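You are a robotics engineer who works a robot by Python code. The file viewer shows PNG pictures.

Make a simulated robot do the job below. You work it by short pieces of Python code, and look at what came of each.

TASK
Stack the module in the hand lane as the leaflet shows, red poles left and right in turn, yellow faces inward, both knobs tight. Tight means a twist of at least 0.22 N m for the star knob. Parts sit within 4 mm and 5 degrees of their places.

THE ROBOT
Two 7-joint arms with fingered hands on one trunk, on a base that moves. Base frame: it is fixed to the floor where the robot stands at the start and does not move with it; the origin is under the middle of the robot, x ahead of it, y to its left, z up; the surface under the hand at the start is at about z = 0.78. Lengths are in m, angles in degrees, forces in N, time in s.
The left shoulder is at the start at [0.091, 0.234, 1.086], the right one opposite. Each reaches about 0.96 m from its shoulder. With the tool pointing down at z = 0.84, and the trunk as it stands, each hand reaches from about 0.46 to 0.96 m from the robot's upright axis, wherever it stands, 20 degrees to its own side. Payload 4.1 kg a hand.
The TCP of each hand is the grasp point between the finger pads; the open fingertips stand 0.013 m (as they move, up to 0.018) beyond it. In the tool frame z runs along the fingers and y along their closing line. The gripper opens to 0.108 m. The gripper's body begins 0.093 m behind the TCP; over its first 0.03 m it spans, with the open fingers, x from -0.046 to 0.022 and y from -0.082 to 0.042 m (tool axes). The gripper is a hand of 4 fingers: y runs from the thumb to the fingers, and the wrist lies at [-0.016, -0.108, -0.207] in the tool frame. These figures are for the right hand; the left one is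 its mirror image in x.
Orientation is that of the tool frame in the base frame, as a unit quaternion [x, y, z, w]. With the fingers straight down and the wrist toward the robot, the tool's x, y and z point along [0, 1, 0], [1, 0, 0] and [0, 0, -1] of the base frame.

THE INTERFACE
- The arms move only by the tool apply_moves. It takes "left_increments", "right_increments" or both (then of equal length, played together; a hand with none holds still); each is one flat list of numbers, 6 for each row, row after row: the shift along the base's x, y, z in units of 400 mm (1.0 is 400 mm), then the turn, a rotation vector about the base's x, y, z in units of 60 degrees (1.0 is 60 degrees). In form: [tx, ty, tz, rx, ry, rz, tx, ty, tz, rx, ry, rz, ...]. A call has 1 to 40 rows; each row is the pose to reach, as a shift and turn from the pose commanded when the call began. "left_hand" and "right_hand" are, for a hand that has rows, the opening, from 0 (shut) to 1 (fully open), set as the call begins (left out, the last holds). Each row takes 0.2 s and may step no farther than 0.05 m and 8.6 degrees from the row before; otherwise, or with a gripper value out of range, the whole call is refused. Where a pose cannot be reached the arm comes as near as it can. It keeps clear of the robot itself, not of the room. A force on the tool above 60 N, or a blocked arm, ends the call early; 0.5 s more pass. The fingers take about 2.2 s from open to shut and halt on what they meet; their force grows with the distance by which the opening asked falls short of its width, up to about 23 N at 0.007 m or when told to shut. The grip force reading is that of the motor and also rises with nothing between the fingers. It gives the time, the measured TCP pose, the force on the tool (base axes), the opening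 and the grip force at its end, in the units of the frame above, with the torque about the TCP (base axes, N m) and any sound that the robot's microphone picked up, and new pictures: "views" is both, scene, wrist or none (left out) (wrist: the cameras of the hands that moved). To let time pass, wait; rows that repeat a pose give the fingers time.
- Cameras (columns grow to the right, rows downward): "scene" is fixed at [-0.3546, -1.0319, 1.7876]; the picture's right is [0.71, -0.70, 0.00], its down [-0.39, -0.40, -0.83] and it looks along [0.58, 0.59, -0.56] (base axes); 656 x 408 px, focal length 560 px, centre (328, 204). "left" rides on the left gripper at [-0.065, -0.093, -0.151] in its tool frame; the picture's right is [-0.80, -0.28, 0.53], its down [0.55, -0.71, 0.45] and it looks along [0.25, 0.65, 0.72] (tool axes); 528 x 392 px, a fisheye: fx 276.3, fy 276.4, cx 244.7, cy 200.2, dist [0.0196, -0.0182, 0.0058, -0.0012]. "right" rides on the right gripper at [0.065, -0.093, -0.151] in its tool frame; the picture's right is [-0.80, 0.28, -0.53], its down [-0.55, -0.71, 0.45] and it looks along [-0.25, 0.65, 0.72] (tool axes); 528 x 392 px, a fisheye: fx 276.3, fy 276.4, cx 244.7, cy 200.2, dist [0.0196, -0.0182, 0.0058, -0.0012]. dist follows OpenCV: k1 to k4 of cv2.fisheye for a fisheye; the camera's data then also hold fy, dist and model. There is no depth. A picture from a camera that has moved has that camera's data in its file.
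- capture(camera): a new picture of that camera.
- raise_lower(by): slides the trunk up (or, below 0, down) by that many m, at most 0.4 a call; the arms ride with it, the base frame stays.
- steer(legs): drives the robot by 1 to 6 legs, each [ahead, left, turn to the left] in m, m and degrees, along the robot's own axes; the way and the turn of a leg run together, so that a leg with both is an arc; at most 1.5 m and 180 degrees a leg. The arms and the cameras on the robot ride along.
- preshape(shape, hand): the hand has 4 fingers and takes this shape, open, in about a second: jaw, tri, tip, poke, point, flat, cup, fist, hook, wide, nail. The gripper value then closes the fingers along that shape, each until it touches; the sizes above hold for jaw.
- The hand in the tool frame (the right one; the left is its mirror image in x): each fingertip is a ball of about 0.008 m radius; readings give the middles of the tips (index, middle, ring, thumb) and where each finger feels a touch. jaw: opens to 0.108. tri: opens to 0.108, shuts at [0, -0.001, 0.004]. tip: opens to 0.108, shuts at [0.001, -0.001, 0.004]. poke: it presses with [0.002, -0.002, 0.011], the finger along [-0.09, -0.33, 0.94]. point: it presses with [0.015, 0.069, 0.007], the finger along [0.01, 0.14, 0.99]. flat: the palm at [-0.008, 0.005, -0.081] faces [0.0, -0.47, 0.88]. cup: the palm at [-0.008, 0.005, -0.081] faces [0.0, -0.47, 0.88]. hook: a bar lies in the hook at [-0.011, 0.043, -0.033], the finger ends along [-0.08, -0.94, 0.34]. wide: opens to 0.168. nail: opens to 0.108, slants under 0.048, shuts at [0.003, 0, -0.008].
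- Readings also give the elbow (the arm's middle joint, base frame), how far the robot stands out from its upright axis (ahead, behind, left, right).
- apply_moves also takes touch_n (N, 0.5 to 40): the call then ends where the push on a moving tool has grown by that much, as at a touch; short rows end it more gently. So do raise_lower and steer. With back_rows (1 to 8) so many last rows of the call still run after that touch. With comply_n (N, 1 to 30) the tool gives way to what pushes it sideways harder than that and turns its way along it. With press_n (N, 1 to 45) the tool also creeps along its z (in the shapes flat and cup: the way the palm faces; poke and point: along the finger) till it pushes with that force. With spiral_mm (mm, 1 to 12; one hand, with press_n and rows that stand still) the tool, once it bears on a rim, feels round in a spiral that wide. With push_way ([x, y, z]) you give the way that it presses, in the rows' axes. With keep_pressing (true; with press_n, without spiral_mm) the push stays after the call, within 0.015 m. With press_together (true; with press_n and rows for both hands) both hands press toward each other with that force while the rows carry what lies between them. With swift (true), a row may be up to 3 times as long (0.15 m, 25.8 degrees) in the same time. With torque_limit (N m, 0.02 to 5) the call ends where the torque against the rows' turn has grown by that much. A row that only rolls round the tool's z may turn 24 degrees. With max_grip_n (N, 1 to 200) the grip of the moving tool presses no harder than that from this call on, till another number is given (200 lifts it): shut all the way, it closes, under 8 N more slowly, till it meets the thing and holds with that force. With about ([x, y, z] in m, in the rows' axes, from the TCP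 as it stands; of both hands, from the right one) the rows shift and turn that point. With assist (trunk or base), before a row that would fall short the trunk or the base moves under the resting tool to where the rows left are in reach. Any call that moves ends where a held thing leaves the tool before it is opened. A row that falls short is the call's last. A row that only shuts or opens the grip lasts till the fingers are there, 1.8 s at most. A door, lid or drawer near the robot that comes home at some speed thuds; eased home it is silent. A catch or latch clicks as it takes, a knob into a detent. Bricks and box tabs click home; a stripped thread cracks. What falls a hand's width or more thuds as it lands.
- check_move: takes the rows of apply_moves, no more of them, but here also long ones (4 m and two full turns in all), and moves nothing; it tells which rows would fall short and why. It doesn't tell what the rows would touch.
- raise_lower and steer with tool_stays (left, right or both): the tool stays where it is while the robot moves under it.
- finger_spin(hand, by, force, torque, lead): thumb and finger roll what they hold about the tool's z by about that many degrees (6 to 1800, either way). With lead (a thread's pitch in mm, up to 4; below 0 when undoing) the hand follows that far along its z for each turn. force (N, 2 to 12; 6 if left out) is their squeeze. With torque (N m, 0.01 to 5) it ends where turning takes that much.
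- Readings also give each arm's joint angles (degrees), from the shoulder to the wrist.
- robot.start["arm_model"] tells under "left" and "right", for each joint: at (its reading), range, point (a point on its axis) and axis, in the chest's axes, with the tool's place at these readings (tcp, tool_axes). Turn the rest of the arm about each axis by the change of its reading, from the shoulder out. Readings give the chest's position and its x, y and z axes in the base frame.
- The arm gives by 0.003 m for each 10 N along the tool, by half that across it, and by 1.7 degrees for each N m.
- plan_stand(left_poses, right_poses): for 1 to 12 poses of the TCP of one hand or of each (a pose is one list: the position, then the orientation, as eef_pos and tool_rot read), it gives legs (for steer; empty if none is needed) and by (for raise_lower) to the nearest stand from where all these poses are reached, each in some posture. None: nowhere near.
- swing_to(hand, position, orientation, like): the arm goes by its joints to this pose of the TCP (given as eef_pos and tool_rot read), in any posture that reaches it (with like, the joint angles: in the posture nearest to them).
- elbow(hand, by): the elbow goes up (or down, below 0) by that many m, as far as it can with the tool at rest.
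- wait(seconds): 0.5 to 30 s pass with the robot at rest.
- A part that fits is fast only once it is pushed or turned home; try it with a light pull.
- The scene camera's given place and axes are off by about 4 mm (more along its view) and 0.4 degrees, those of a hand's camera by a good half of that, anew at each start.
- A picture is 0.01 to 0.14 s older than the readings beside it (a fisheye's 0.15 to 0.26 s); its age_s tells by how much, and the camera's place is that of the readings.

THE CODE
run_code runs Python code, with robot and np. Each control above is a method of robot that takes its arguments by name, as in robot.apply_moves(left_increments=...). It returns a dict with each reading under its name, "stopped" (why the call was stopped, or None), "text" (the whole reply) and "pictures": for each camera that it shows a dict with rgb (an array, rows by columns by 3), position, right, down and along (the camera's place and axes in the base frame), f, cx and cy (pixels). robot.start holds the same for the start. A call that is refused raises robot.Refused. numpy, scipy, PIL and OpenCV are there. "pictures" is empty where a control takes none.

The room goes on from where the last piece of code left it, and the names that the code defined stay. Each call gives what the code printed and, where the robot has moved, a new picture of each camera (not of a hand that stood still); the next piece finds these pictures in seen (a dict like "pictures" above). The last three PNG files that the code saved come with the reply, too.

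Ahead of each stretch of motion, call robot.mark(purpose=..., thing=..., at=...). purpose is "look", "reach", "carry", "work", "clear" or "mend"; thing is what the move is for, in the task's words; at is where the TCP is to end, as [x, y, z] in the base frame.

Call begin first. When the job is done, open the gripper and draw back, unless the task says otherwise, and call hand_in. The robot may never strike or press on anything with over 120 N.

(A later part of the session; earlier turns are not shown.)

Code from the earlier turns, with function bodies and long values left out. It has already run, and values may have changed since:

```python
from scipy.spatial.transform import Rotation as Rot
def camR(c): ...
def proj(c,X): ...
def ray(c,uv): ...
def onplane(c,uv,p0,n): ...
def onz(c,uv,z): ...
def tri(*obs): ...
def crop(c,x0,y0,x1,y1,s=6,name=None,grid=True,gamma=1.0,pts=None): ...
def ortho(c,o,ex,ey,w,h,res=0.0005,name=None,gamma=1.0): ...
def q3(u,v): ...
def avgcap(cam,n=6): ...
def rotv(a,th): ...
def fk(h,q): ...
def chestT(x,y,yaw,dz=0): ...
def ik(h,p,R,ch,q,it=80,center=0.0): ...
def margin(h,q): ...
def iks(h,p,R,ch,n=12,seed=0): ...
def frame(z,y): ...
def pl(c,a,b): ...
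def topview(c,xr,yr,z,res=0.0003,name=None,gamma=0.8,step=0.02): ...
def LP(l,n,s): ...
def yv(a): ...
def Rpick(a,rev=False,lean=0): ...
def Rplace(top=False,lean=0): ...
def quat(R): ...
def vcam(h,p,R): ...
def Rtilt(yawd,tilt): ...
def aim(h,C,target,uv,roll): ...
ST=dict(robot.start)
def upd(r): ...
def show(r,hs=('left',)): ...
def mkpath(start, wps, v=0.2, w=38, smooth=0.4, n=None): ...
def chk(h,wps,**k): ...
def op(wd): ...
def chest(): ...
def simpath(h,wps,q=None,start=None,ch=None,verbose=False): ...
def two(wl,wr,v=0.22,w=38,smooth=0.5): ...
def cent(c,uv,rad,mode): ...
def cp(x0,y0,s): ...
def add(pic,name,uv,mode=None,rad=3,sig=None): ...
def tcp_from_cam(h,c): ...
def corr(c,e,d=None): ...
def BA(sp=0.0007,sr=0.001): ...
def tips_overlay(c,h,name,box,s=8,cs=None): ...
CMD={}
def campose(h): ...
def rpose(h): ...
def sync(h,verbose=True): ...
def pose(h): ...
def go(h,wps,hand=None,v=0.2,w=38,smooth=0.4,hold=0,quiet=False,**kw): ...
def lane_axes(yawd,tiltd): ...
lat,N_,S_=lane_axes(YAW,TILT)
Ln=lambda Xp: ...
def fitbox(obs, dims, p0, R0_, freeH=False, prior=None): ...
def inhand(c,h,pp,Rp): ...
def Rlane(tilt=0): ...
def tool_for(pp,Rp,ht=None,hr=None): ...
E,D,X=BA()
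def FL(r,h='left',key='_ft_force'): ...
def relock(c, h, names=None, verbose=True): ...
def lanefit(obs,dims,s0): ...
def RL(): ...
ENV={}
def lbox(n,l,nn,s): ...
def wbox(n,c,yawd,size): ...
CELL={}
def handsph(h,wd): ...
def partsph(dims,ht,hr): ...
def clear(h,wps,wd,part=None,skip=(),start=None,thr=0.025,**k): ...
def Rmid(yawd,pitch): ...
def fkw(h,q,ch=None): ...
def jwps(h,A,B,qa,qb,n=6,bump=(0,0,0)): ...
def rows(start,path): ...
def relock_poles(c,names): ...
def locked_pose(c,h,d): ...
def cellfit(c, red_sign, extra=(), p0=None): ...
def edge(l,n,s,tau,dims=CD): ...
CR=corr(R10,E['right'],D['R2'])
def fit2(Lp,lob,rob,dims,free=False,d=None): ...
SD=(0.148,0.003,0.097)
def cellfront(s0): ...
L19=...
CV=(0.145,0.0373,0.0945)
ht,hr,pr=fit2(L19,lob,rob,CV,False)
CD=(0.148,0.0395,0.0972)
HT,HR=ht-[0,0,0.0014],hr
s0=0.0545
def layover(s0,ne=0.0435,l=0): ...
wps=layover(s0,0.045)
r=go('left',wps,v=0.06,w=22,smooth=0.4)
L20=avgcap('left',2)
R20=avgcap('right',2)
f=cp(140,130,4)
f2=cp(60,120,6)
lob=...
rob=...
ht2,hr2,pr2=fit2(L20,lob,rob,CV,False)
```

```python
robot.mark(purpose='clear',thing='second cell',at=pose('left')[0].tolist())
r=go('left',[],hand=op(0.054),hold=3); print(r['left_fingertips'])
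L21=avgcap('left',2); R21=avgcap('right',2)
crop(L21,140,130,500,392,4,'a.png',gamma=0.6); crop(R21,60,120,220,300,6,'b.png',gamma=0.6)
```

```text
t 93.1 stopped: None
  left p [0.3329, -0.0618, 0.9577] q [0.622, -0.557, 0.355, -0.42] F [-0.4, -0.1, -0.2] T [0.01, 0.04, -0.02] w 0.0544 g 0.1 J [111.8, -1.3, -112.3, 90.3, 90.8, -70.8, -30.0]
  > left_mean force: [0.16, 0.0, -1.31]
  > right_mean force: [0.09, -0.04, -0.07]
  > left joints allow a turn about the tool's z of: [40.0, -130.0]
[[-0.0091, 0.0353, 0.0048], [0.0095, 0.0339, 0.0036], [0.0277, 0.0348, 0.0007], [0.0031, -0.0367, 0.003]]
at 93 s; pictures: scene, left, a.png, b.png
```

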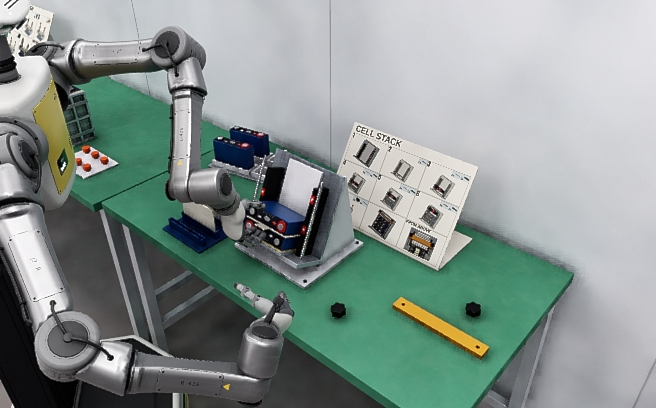

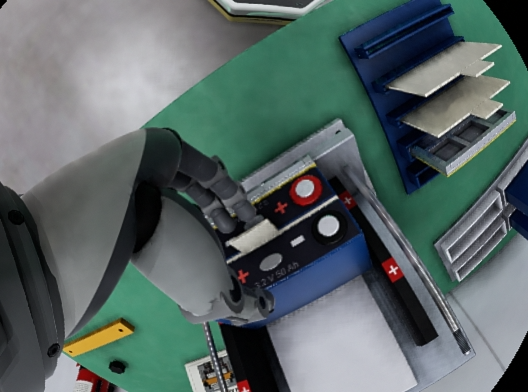

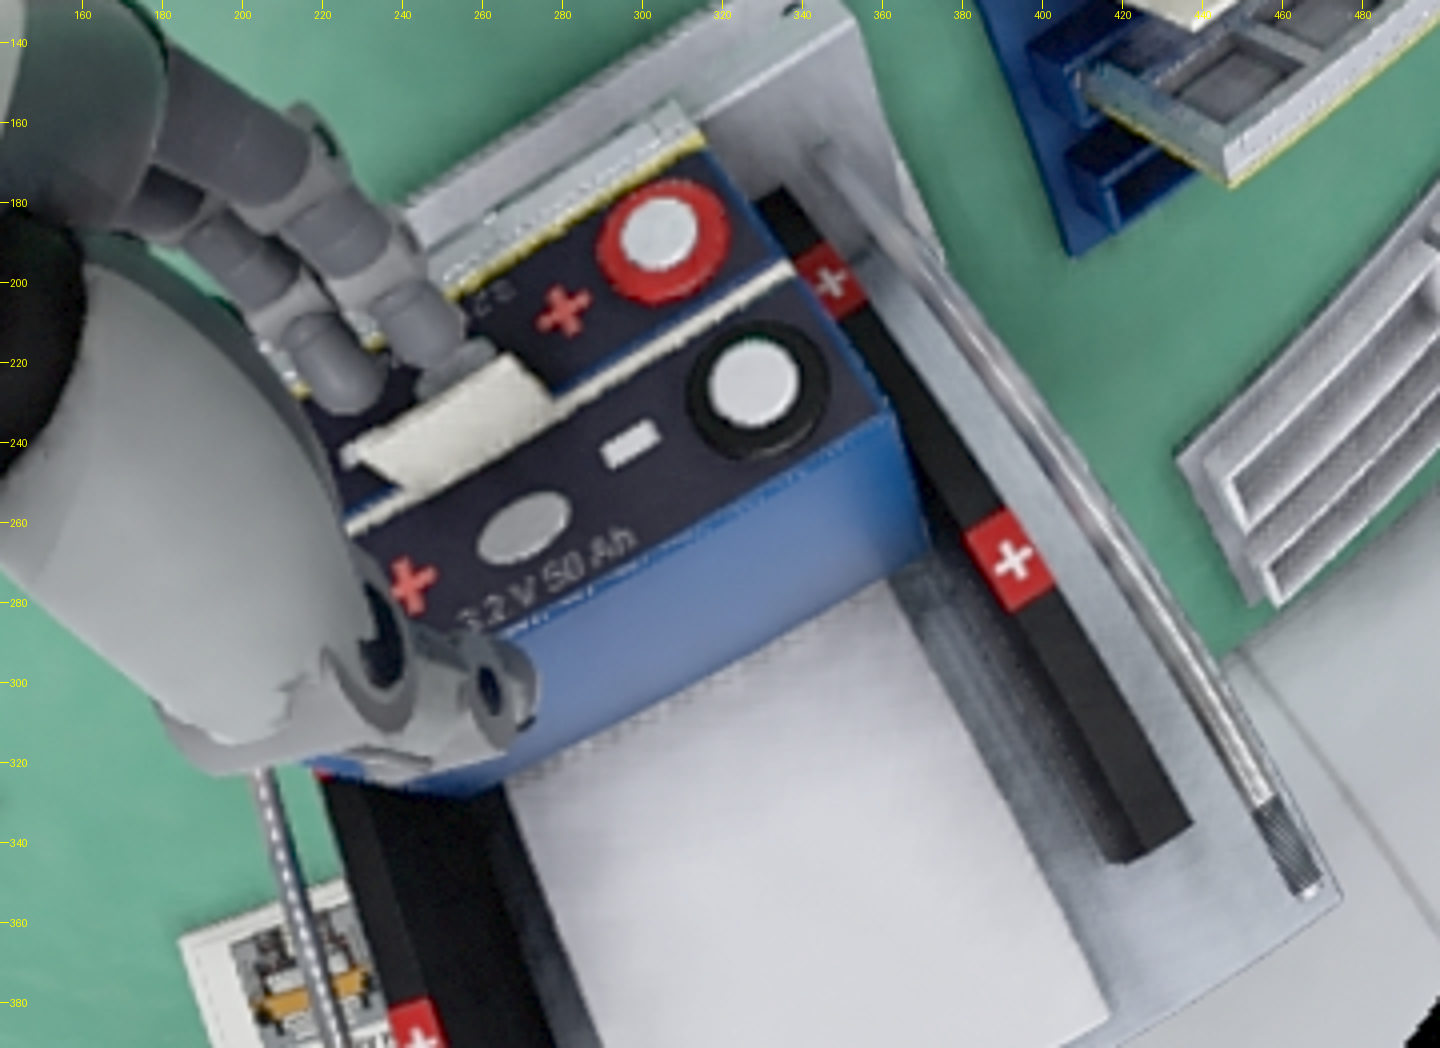

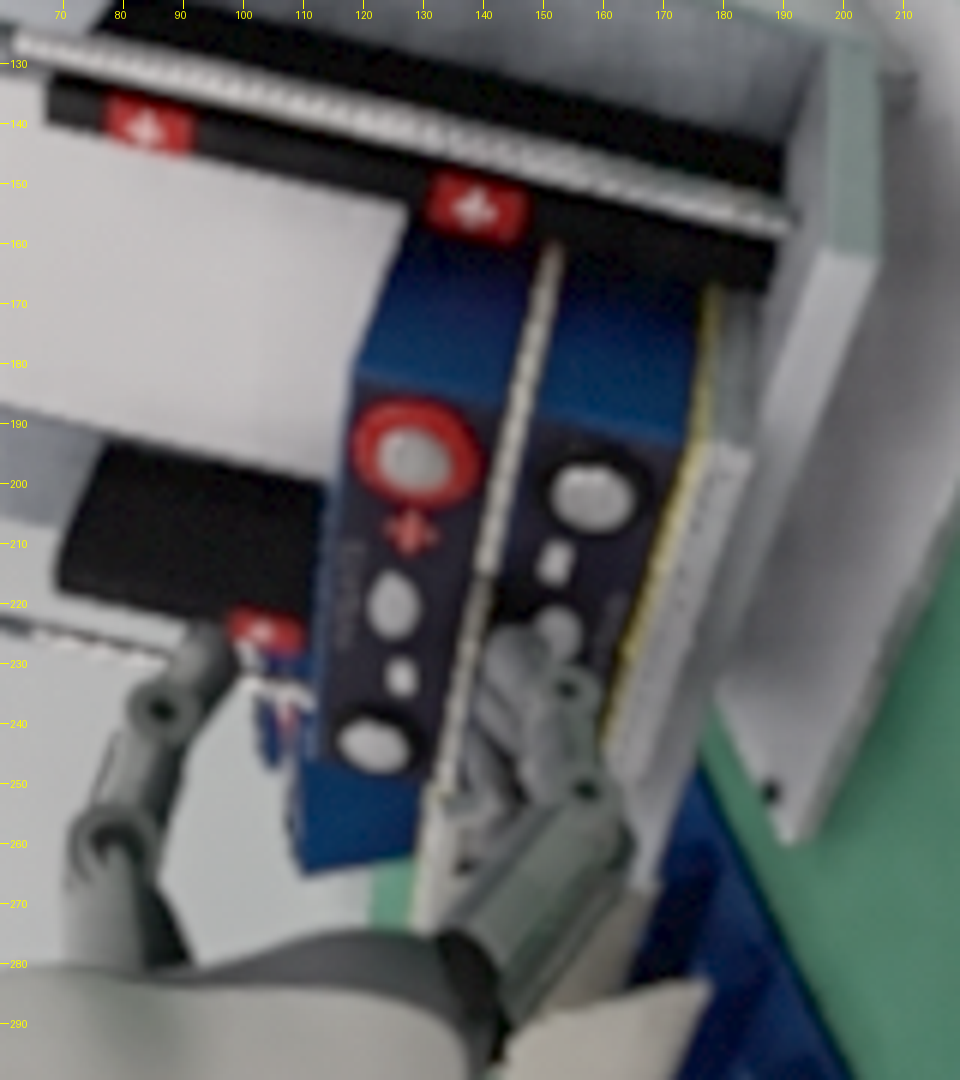

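```python
cl=relock(L21,'left'); f=cp(140,130,4); f2=cp(60,120,6)
for nm,a_,b_ in (('vent',f(524,528),f2(393,604)),('pole',f(754,382),f2(374,745))):
    Xp,e=tri((cl,a_),(CR,b_)); print(nm,(Ln(Xp)*1000).round(1),e)
lbox('stack',(-0.074,0.074),(0,0.098),(0,0.094))
t2=np.array([0.3207,0.2196,0.908]); Rg=Rpick(4.5,True)
p,R=pose('left')
wps=[(p+0.03*N_+0.003*S_,R,0.1),(np.array([0.295,0.07,1.0]),Rmid(-175.5,36)),(t2+[0,0,0.06],Rg),(t2+[0,0,0.02],Rg,0.08)]
clear('left',wps,0.04,v=0.2,w=38,smooth=0.5,thr=0.04); r_=chk('left',wps,v=0.2,w=38,smooth=0.5)
if 'every row is in reach' in r_['text']:
    robot.mark(purpose='reach',thing='second separator',at=(t2-[0,0,0.007]).tolist())
    r=go('left',wps,hand=op(0.02),v=0.2,w=38,smooth=0.5); sync('left')
    L22=avgcap('left',3); c=corr(L22,E['left'])
    topview(c,(0.28,0.43),(0.16,0.32),0.908,res=0.00015,name='a.png',step=0.01)
```

```text
relock [('labL2', [-0.2, -0.3])] [ 0.2  0.   0.2  0.  -0.1 -0. ]
vent [ 1.2 96.5 73.5] [[-0.1, -0.4], [-0.2, -0.2]]
pole [ 55.3 100.2  73.4] [[-0.1, -0.4], [-0.1, -0.1]]
clear {'hand-stack': (25, 0.0), 'hand-tabA': (4, 0.0), 'hand-tab1': (16, 0.98), 'hand-tab2': (22, 0.98), 'hand-sep1': (36, 0.98), 'hand-sep2': (39, 0.98)} rows 16
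rows 16
every row is in reach
left fingertips at the last pose, as now bent (base frame): [[0.285, 0.225, 0.926], [0.287, 0.206, 0.927], [0.288, 0.188, 0.93], [0.357, 0.218, 0.928]]
t 96.8 stopped: None
  left p [0.3206, 0.2188, 0.9311] q [0.732, -0.681, 0.005, -0.002] F [1.2, 0.6, -0.4] T [-0.04, -0.02, 0.03] w 0.0215 g 0.1 J [82.1, 57.8, -92.8, 126.7, 119.0, -54.9, -75.8]
  > left joints allow a turn about the tool's z of: [150.0, -70.0]
sync left cam [0.3216 0.2201 0.931 ] read-cam [-1.  -1.3  0.1] [-0.21 -0.1   0.07] cam-cmd [0.9 0.5 3. ] [-0.01 -0.47 -0.43]
at 97 s; pictures: scene, left, a.png
```

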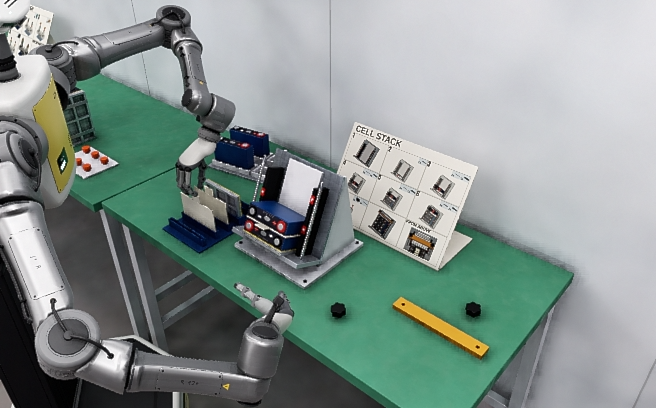

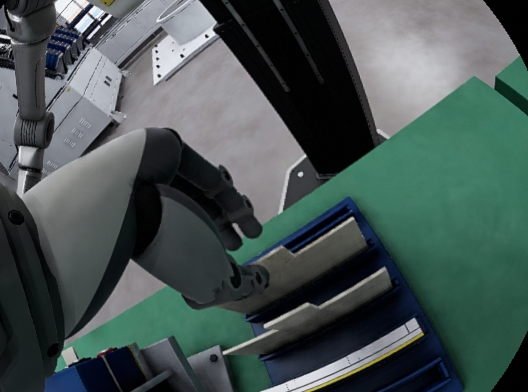

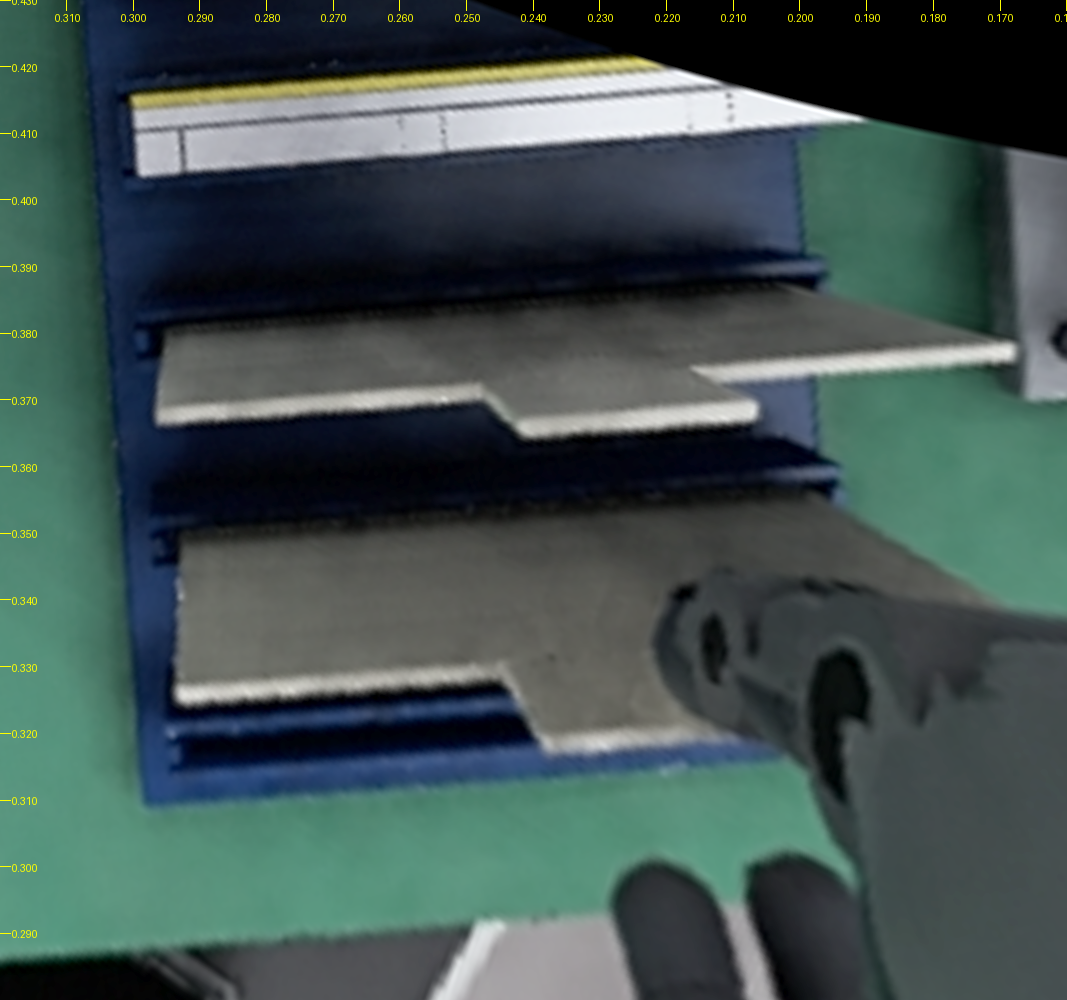

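```python
g=np.array([0.3200,0.2205,0.9015])
r=go('left',[(g,Rg)],v=0.05,smooth=0.3,quiet=True)
r=go('left',[],hand=0,hold=2); print(r['left_fingertips'])
HTs,HRs=np.array([0.0005,-0.0005,0.015]),Rot.from_rotvec(np.radians([4.5,-0.4,-2.5])).as_matrix(); HT,HR=HTs,HRs
for k in ('sep2','tab2'): del ENV[k]
s0=0.0935
def sepfront(s0): return [edge(0.17,0.088,s0+0.035,30,SD),edge(0.08,0.078,s0+0.026,15,SD),edge(0,0.068,s0+0.02,6,SD)]
wps=[(g+[0,0,0.035],Rg,0.06),(g+[0,0,0.135],Rg,0.15)]+sepfront(s0)
clear('left',wps,0.0,partsph(SD,HT,HR),v=0.18,w=36,smooth=0.4,thr=0.04); r_=chk('left',wps,v=0.18,w=36,smooth=0.4)
if r['left_grip_force']>5 and 'every row is in reach' in r_['text']:
    robot.mark(purpose='carry',thing='second separator',at=LP(0,0.115,0.096).tolist())
    r=go('left',wps,v=0.18,w=36,smooth=0.4); sync('left')
    L23=avgcap('left',3); R23=avgcap('right',3)
    crop(L23,140,130,500,392,4,'a.png',gamma=0.8); crop(R23,40,120,200,300,6,'b.png',gamma=0.8)
```

```text
t 99.9 stopped: None
  left p [0.32, 0.2215, 0.9015] q [0.736, -0.677, 0.001, 0.001] F [-1.1, 0.1, 0.4] T [0.0, 0.03, 0.02] w 0.0001 g 22.8 J [79.0, 56.1, -94.6, 125.1, 115.9, -52.7, -76.5]
  > left_mean force: [-0.26, -0.01, 0.12]
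  > left_touch: [[-0.0102, 0.0002, 0.0042], [0.009, 0.0013, 0.0034], -, [-0.001, -0.0025, 0.0025]]
  > right_mean force: [-0.12, 0.1, -0.16]
  > left joints allow a turn about the tool's z of: [160.0, -90.0]
[[-0.0101, 0.0051, 0.004], [0.0086, 0.0058, 0.0037], [0.0284, 0.0006, -0.0002], [-0.0009, -0.0076, 0.0022]]
clear {'hand-sep1': (34, 0.0), 'hand-tab1': (26, 0.0), 'part-table': (5, 0.0), 'part-sep1': (35, 0.09), 'part-tab1': (36, 0.39), 'part-rod1': (18, 0.89), 'part-stack': (20, 0.98), 'part-rail1': (22, 0.96), 'part-rail-1': (22, 0.98), 'part-rod-1': (31, 0.98)} rows 18
rows 18
every row is in reach
left fingertips at the last pose, as now bent (base frame): [[0.314, -0.052, 1.013], [0.314, -0.071, 1.012], [0.314, -0.09, 1.018], [0.32, -0.061, 1.025]]
t 104.0 stopped: None
  left p [0.3113, -0.0629, 1.0201] q [0.638, -0.615, 0.309, -0.346] F [-0.8, -1.1, 0.2] T [-0.02, 0.0, -0.02] w 0.0001 g 23.2 J [113.1, 8.3, -101.2, 96.4, 96.3, -71.7, -38.7]
  > left_touch: [[-0.0114, 0.0001, 0.0025], [0.0123, 0.001, 0.0031], -, [-0.0021, -0.0025, 0.0022]]
  > left joints allow a turn about the tool's z of: [60.0, -150.0]
sync left cam [ 0.3146 -0.0615  1.0193] read-cam [-3.3 -1.4  0.8] [ 0.12 -0.07 -0.19] cam-cmd [ 0.4 -0.3 -0.3] [-0.24  0.29  0.41]
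at 104 s; pictures: scene, left, a.png, b.png
```

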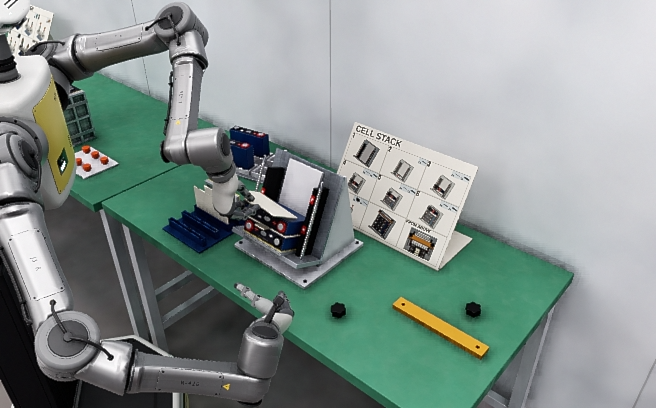

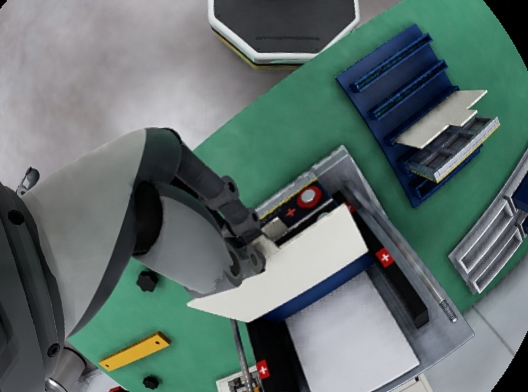

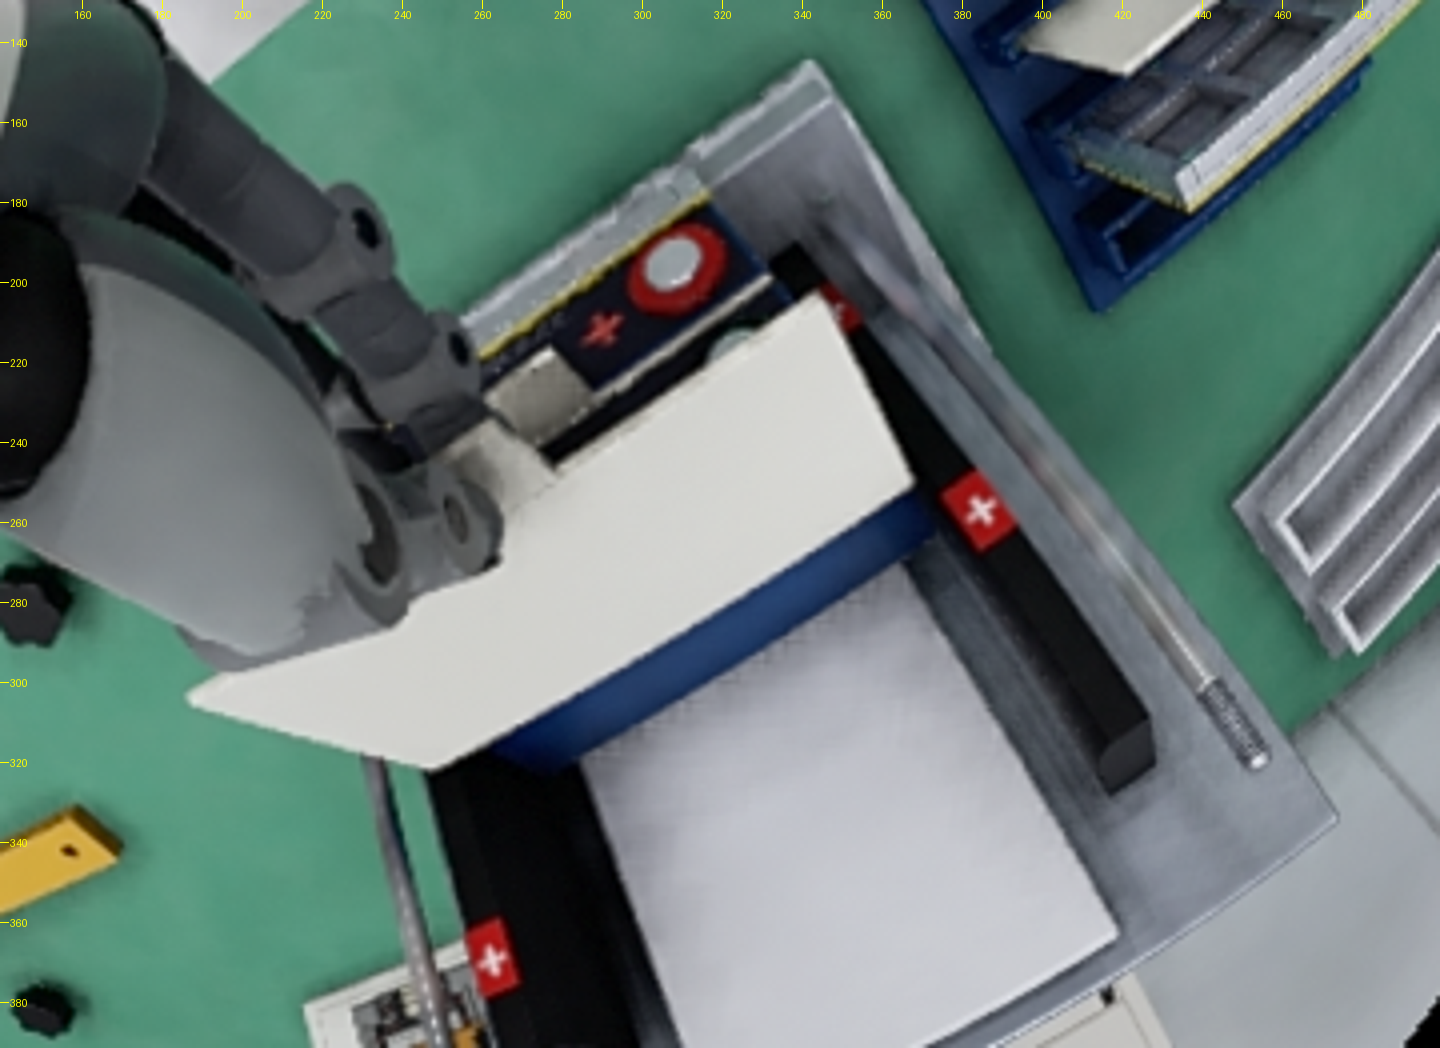

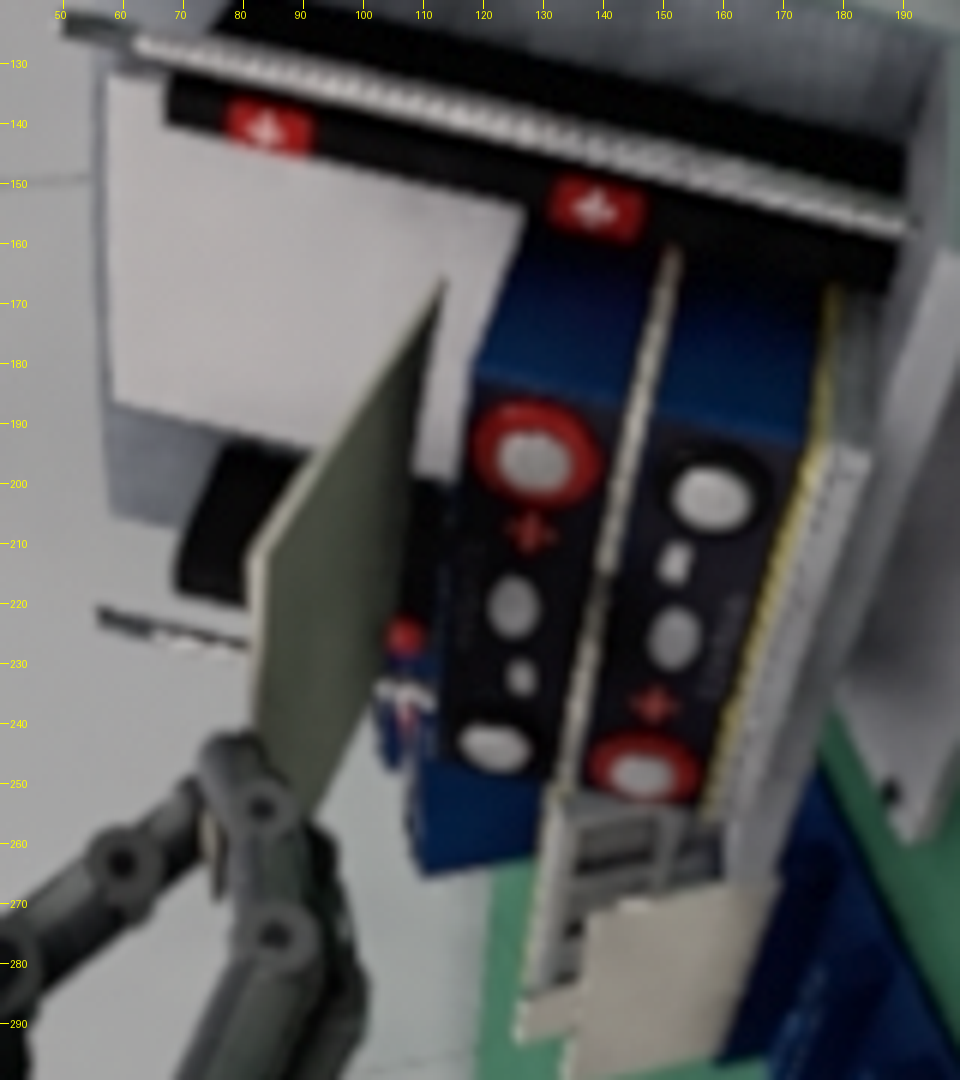

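```python
SD=(0.148,0.003,0.0975)
f=cp(140,130,4); f2=cp(40,120,6)
lob=[((-1,0.5,0),f(818,291)),((-1,-1,1),f(915,483)),((1,-1,1),f(430,770)),((1,-1,0),f(186,701)),((-18/74,0,-23/96),f(492,417))]
rob=[((1,0,1),f2(443,276)),((1,0,0),f2(256,554))]
HT,HR,pr=fit2(L23,lob,rob,SD,False); CMD['left']=pr
def sepin(s0): return [edge(0,0.058,s0+0.011,4,SD),edge(0,0.02,s0+0.0055,2,SD),edge(0,0.005,s0+0.0022,1,SD)]
wps=sepin(s0)
clear('left',wps,0.0,partsph(SD,HT,HR),v=0.05,w=15,smooth=0.3,thr=0.02)
```

```text
relock [('labL2', [-0.5, 2.2]), ('labR2', [1.3, 1.9])] [-2.5  0.8  0.2  1.5  1.  -1.4]
in hand mm [ 0.8  0.2 17.9] deg [ 1.9  0.5 -1.1] dims [148.    3.   97.5] res [-0.2 -0.2  0.1 -0.   0.5 -1.3 -0.2 -1.1  0.1  0.4 -1.  -1.4 -1.1 -0.2]
 lane: top [  0.6 163.6 122.8] edge [ -0.4  67.5 106. ] x-axis [-1.     0.014 -0.018] tau 9.0 tool-cmd [-2.7  0.9  0.1]
clear {'hand-stack': (11, 0.96), 'hand-tabA': (15, 0.96), 'part-stack': (2, 0.96), 'part-rail1': (4, 0.67), 'part-rail-1': (4, 0.96), 'part-strip': (5, 0.96), 'part-back': (16, 0.96)} rows 9
at 104 s; pictures: none, as the robot has not moved
```

```python
r=go('left',wps,v=0.05,w=15,smooth=0.3); print(FL(r))
robot.mark(purpose='clear',thing='second separator',at=pose('left')[0].tolist())
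r=go('left',[],hand=op(0.016),hold=3)
L24=avgcap('left',2); R24=avgcap('right',2)
crop(L24,140,130,500,392,4,'a.png',gamma=0.8); crop(R24,40,120,200,300,6,'b.png',gamma=0.8)
```

```text
t 106.3 stopped: None
  left p [0.3571, -0.06, 0.9715] q [0.618, -0.586, 0.351, -0.39] F [0.1, -0.5, -0.2] T [0.0, 0.04, 0.02] w 0.0001 g 22.9 J [109.8, 4.8, -110.0, 93.1, 88.2, -70.0, -35.2]
  > left_touch: [[-0.0075, 0.001, 0.004], [0.0091, 0.0002, 0.0041], -, [-0.0014, -0.0016, 0.0023]]
  > left joints allow a turn about the tool's z of: [60.0, -120.0]
[-0.5 -0.1 -0.2]
t 107.9 stopped: None
  left p [0.3574, -0.0599, 0.9717] q [0.618, -0.585, 0.351, -0.389] F [0.0, 0.3, 0.6] T [-0.01, 0.02, 0.0] w 0.017 g 0.1 J [109.8, 4.8, -110.0, 93.1, 88.2, -70.0, -35.2]
  > left_mean force: [-0.01, 0.26, -0.2]
  > right_mean force: [-0.16, 0.15, -0.11]
  > left joints allow a turn about the tool's z of: [60.0, -120.0]
at 108 s; pictures: scene, left, a.png, b.png
```

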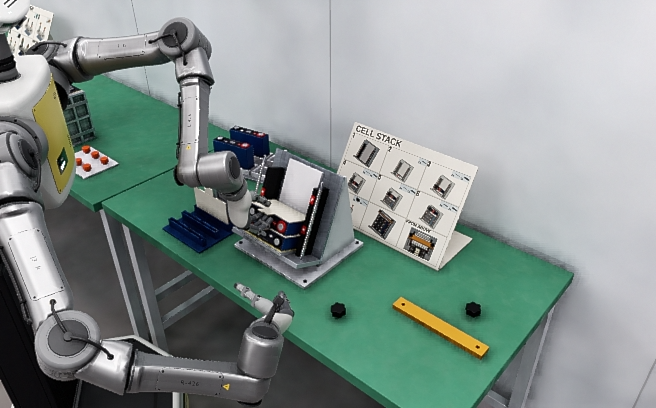

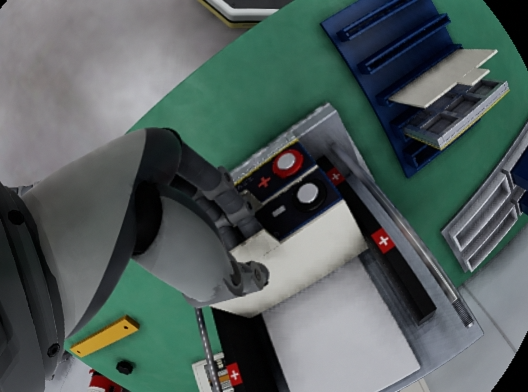

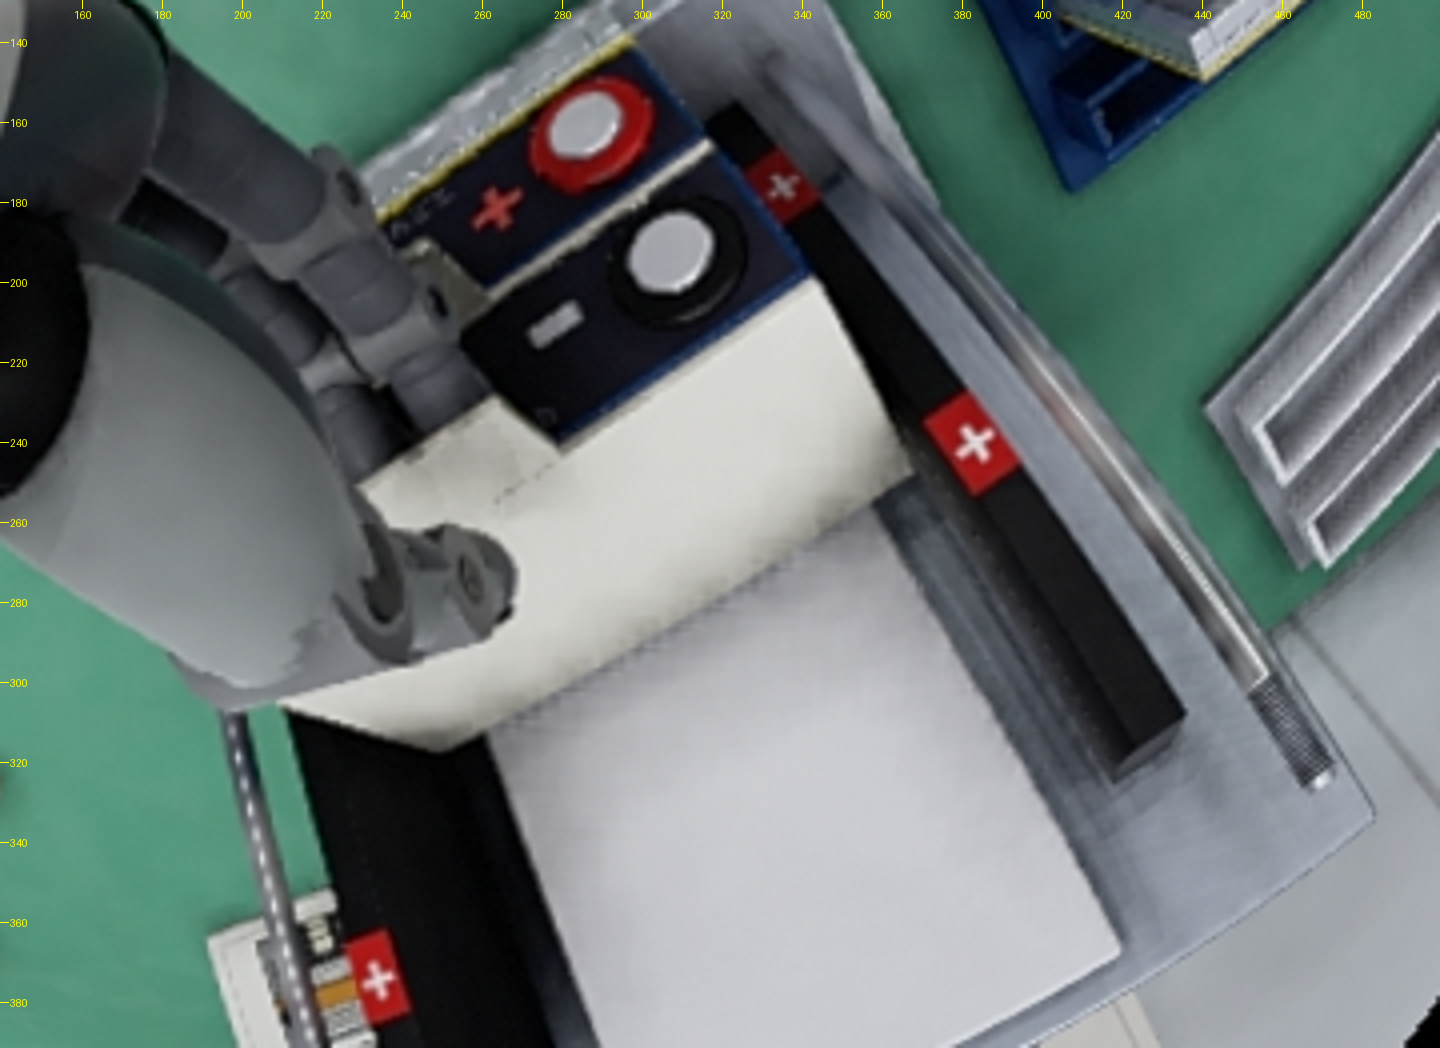

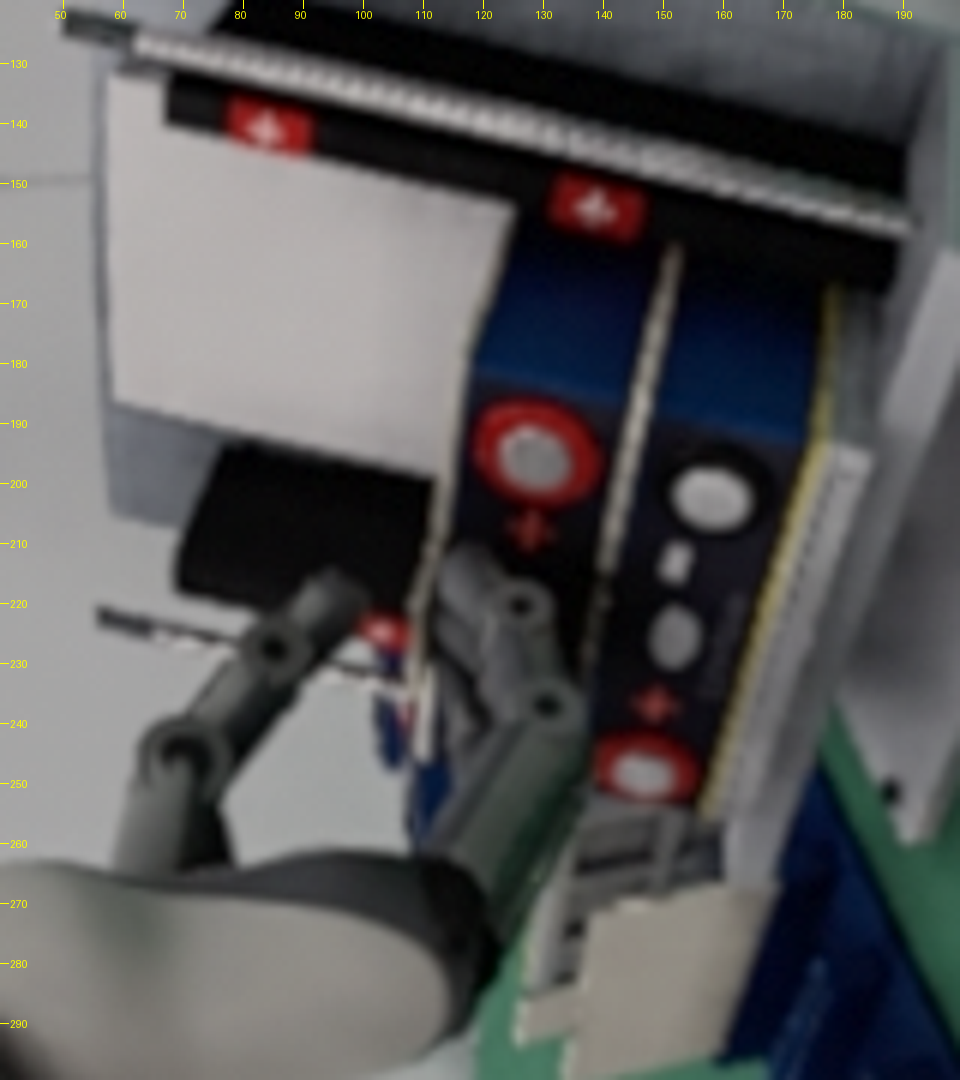

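```python
cl=relock(L24,'left'); f=cp(140,130,4)
for nm,xy in dict(frontL=(818,281),backL=(916,472),backR=(440,754),tabL=(499,397)).items(): print(nm,(Ln(onplane(cl,f(*xy),LP(0,0,0.0965),S_))*1000).round(1))
lbox('stack',(-0.074,0.074),(0,0.098),(0,0.0965)); lbox('tabB',(-0.018,0.018),(0.09,0.122),(0.0935,0.0965))
cC,yC=CELL['FL']; Rg=Rpick(yC); p,R=pose('left')
A=(p+0.035*N_,R); B=(cC+[0,0,0.04],Rg)
mid=jwps('left',A,B,ST['left_joint angles'],[45,86,-78,100,40,-58,102])
MIDP=[[0.33,0.06,1.02],[0.39,0.17,1.06],[0.49,0.28,1.07],[0.59,0.37,1.045],[0.67,0.44,1.0]]
wps=[(np.array(a_),m[1]) for a_,m in zip(MIDP,mid)]+[(cC+[0,0,0.07],Rg),B+(0.1,)]
clear('left',wps,0.056,v=0.22,w=38,smooth=0.5,thr=0.04,start=A); print(simpath('left',[A]+wps)[:3]); r_=chk('left',[A+(0.1,)]+wps,v=0.22,w=38,smooth=0.5)
```

```text
relock [('labL2', [-0.7, 0.2]), ('labR2', [0.2, -0.2])] [-0.5  0.3  0.6  0.3 -0.1 -0.3]
frontL [73.7 99.  96.5]
backL [73.8  0.5 96.5]
backR [-74.3   1.4  96.5]
tabL [ 18.6 123.7  96.5]
clear {'hand-tabA': (25, 0.0), 'hand-tabB': (22, 0.1), 'hand-cellFL': (28, 0.99)} rows 30
(array([ 51.163 ,  84.303 , -78.7163, 108.0378,  40.2596, -63.6855, 105.3738]), np.float64(7.3253410300737585), np.float64(4.814405927788901e-16))
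rows 32
every row is in reach
left fingertips at the last pose, as now bent (base frame): [[0.726, 0.464, 0.921], [0.721, 0.481, 0.921], [0.716, 0.5, 0.925], [0.692, 0.464, 0.922]]
at 108 s; pictures: scene
```

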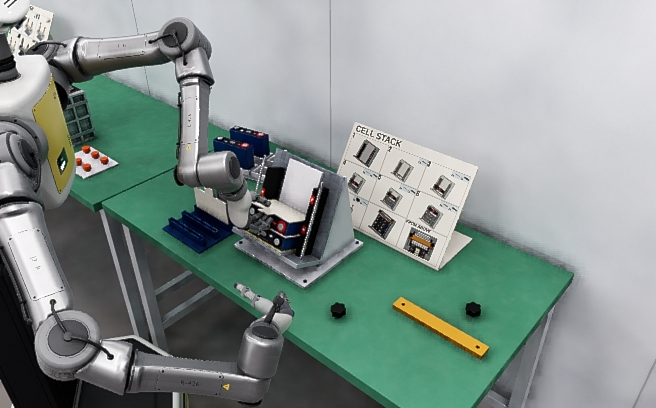

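```python
r=go('left',[A],v=0.1,smooth=0.2,quiet=True)
robot.mark(purpose='reach',thing='third cell',at=(cC-[0,0,0.007]).tolist())
r=go('left',wps,hand=op(0.056),v=0.22,w=38,smooth=0.5); sync('left')
L25=avgcap('left',3); c=corr(L25,E['left'])
topview(c,(0.58,0.78),(0.36,0.57),0.885,res=0.0002,name='a.png',step=0.01)
d=relock_poles(L25,['pFLr','pNLr']); print(locked_pose(L25,'left',d)[0],X['pFLr'],CELL['FL'])
```

```text
t 115.8 stopped: None
  left p [0.7075, 0.4689, 0.9243] q [0.603, 0.798, -0.002, -0.004] F [-0.6, 0.1, 0.3] T [-0.01, 0.01, 0.0] w 0.0534 g 0.1 J [81.2, 84.3, -118.2, 108.9, 41.2, -53.4, 117.4]
  > left joints allow a turn about the tool's z of: [180.0, -130.0]
sync left cam [0.7089 0.4693 0.9256] read-cam [-1.4 -0.4 -1.3] [-0.01  0.14 -0.13] cam-cmd [ 2.3 -0.8  0.6] [ 0.1   0.37 -0.  ]
relock [('pFLr', [-0.9, 2.1]), ('pNLr', [-1.1, 1.2])] [ 0.7 -0.9  0.9 -0.2 -0.3 -0.4] [ 0.3 -0.8 -0.2  0.5  0.6 -0.8  0.7 -0.1 -0.2 -0.3]
[0.7097 0.4683 0.9265] [0.7202 0.4175 0.8917] (array([0.7067, 0.4701, 0.885 ]), np.float64(15.980174683708958))
at 116 s; pictures: scene, left, a.png
```

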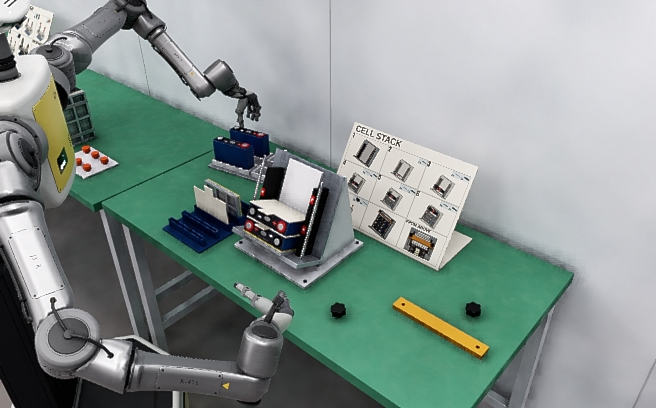

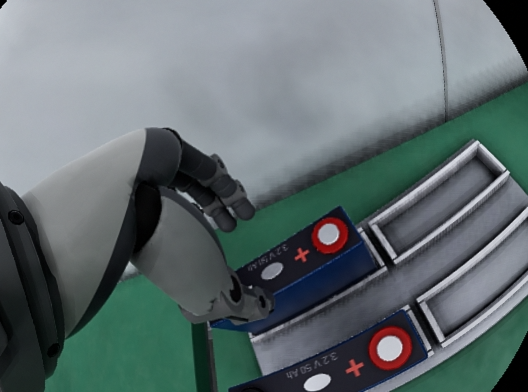

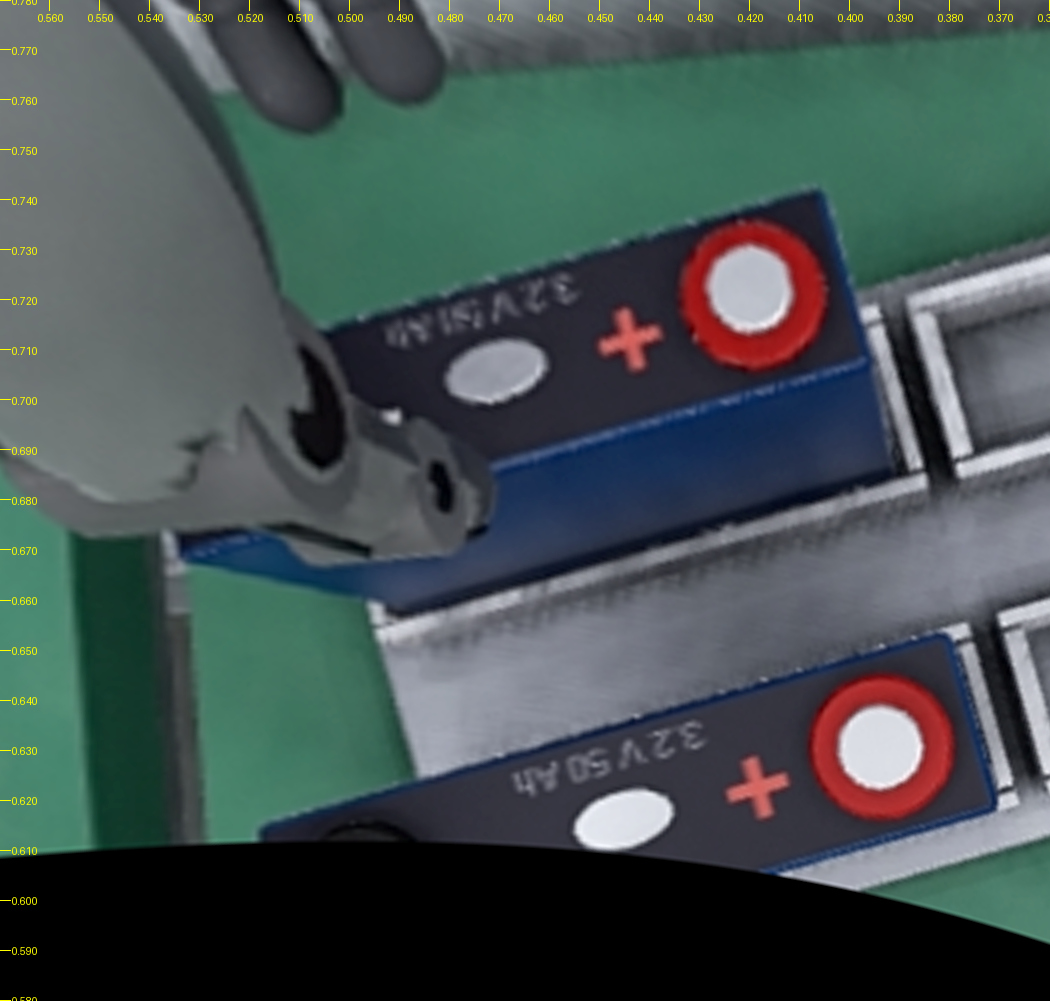

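```python
g=np.array([0.7058,0.4705,0.8762])-0.0015*Rg[:,0]
r=go('left',[(g+[0,0,0.02],Rg,0.08),(g,Rg,0.04)],smooth=0.3,quiet=True)
r=go('left',[],hand=0,hold=2); print(r['left_fingertips'])
if r['left_grip_force']>15 and r['left_gripper_width']>0.02:
    robot.mark(purpose='carry',thing='third cell',at=LP(0,0.13,0.117).tolist())
    r=go('left',[(g+[0,0,0.03],Rg,0.05),(g+[0,0,0.125],Rg,0.12)]); print(r['left_fingertips']); sync('left')
    L26=avgcap('left',2); crop(L26,140,130,420,380,4,'a.png',gamma=0.6)
    HT,HR=np.array([0.001,-0.0005,-0.006]),np.eye(3); del ENV['cellFL']; s0=0.0965
    wps=[(np.array([0.65,0.42,1.03]),Rpick(-40)),(np.array([0.56,0.34,1.055]),Rpick(-100)),(np.array([0.46,0.25,1.08]),Rpick(-150))]+cellfront(s0)
    print([w_[0] for w_ in wps])
    clear('left',wps,0.036,partsph(CD,HT,HR),v=0.16,w=35,smooth=0.6,thr=0.04); r_=chk('left',wps,v=0.16,w=35,smooth=0.6)
```

```text
t 118.8 stopped: None
  left p [0.7057, 0.4675, 0.875] q [0.603, 0.797, 0.002, 0.0] F [0.8, -0.5, -0.2] T [0.05, -0.04, -0.01] w 0.0333 g 23.9 J [74.4, 80.6, -117.2, 105.4, 34.7, -51.7, 123.4]
  > left_mean force: [0.3, 0.11, 0.27]
  > left_touch: [[-0.0089, 0.0204, 0.0042], [0.0097, 0.0214, 0.0044], [0.0265, 0.0209, 0.0], [0.0006, -0.0182, 0.0025]]
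  > right_mean force: [0.1, 0.02, -0.09]
  > left joints allow a turn about the tool's z of: [160.0, -140.0]
[[-0.0092, 0.0248, 0.004], [0.0106, 0.0267, 0.0041], [0.0262, 0.0257, 0.0004], [0.0012, -0.0239, 0.0032]]
t 121.9 stopped: None
  left p [0.7079, 0.4691, 1.0019] q [0.603, 0.798, 0.001, -0.002] F [-1.1, -0.8, -11.1] T [-0.02, -0.02, -0.02] w 0.0303 g 23.0 J [89.6, 89.9, -116.3, 113.9, 49.1, -59.1, 109.0]
  > left_touch: [[-0.0082, 0.02, 0.0046], [0.0087, 0.0204, 0.0037], [0.028, 0.0201, 0.0], [0.0018, -0.0187, 0.003]]
  > left joints allow a turn about the tool's z of: [50.0, -130.0]
[[-0.0086, 0.026, 0.0043], [0.0092, 0.0259, 0.0047], [0.0276, 0.0252, -0.0006], [0.0016, -0.0233, 0.003]]
sync left cam [0.7099 0.47   1.0024] read-cam [-2.  -0.9 -0.5] [ 0.15  0.06 -0.14] cam-cmd [3.6 1.  1.2] [0.08 0.05 0.01]
[array([0.65, 0.42, 1.03]), array([0.56 , 0.34 , 1.055]), array([0.46, 0.25, 1.08]), array([0.3761, 0.1447, 1.1046]), array([0.3722, 0.034 , 1.0872]), array([ 0.3761, -0.056 ,  1.071 ])]
clear {'part-cellNL': (33, 0.11), 'part-rod1': (17, 0.79), 'part-rail1': (23, 0.97), 'part-stack': (21, 0.99), 'part-tabB': (21, 0.99), 'part-rail-1': (24, 0.99), 'part-rod-1': (31, 0.99)} rows 38
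rows 38
every row is in reach
left fingertips at the last pose, as now bent (base frame): [[0.348, -0.052, 1.059], [0.349, -0.07, 1.058], [0.349, -0.088, 1.062], [0.396, -0.058, 1.073]]
at 122 s; pictures: scene, left, a.png
```

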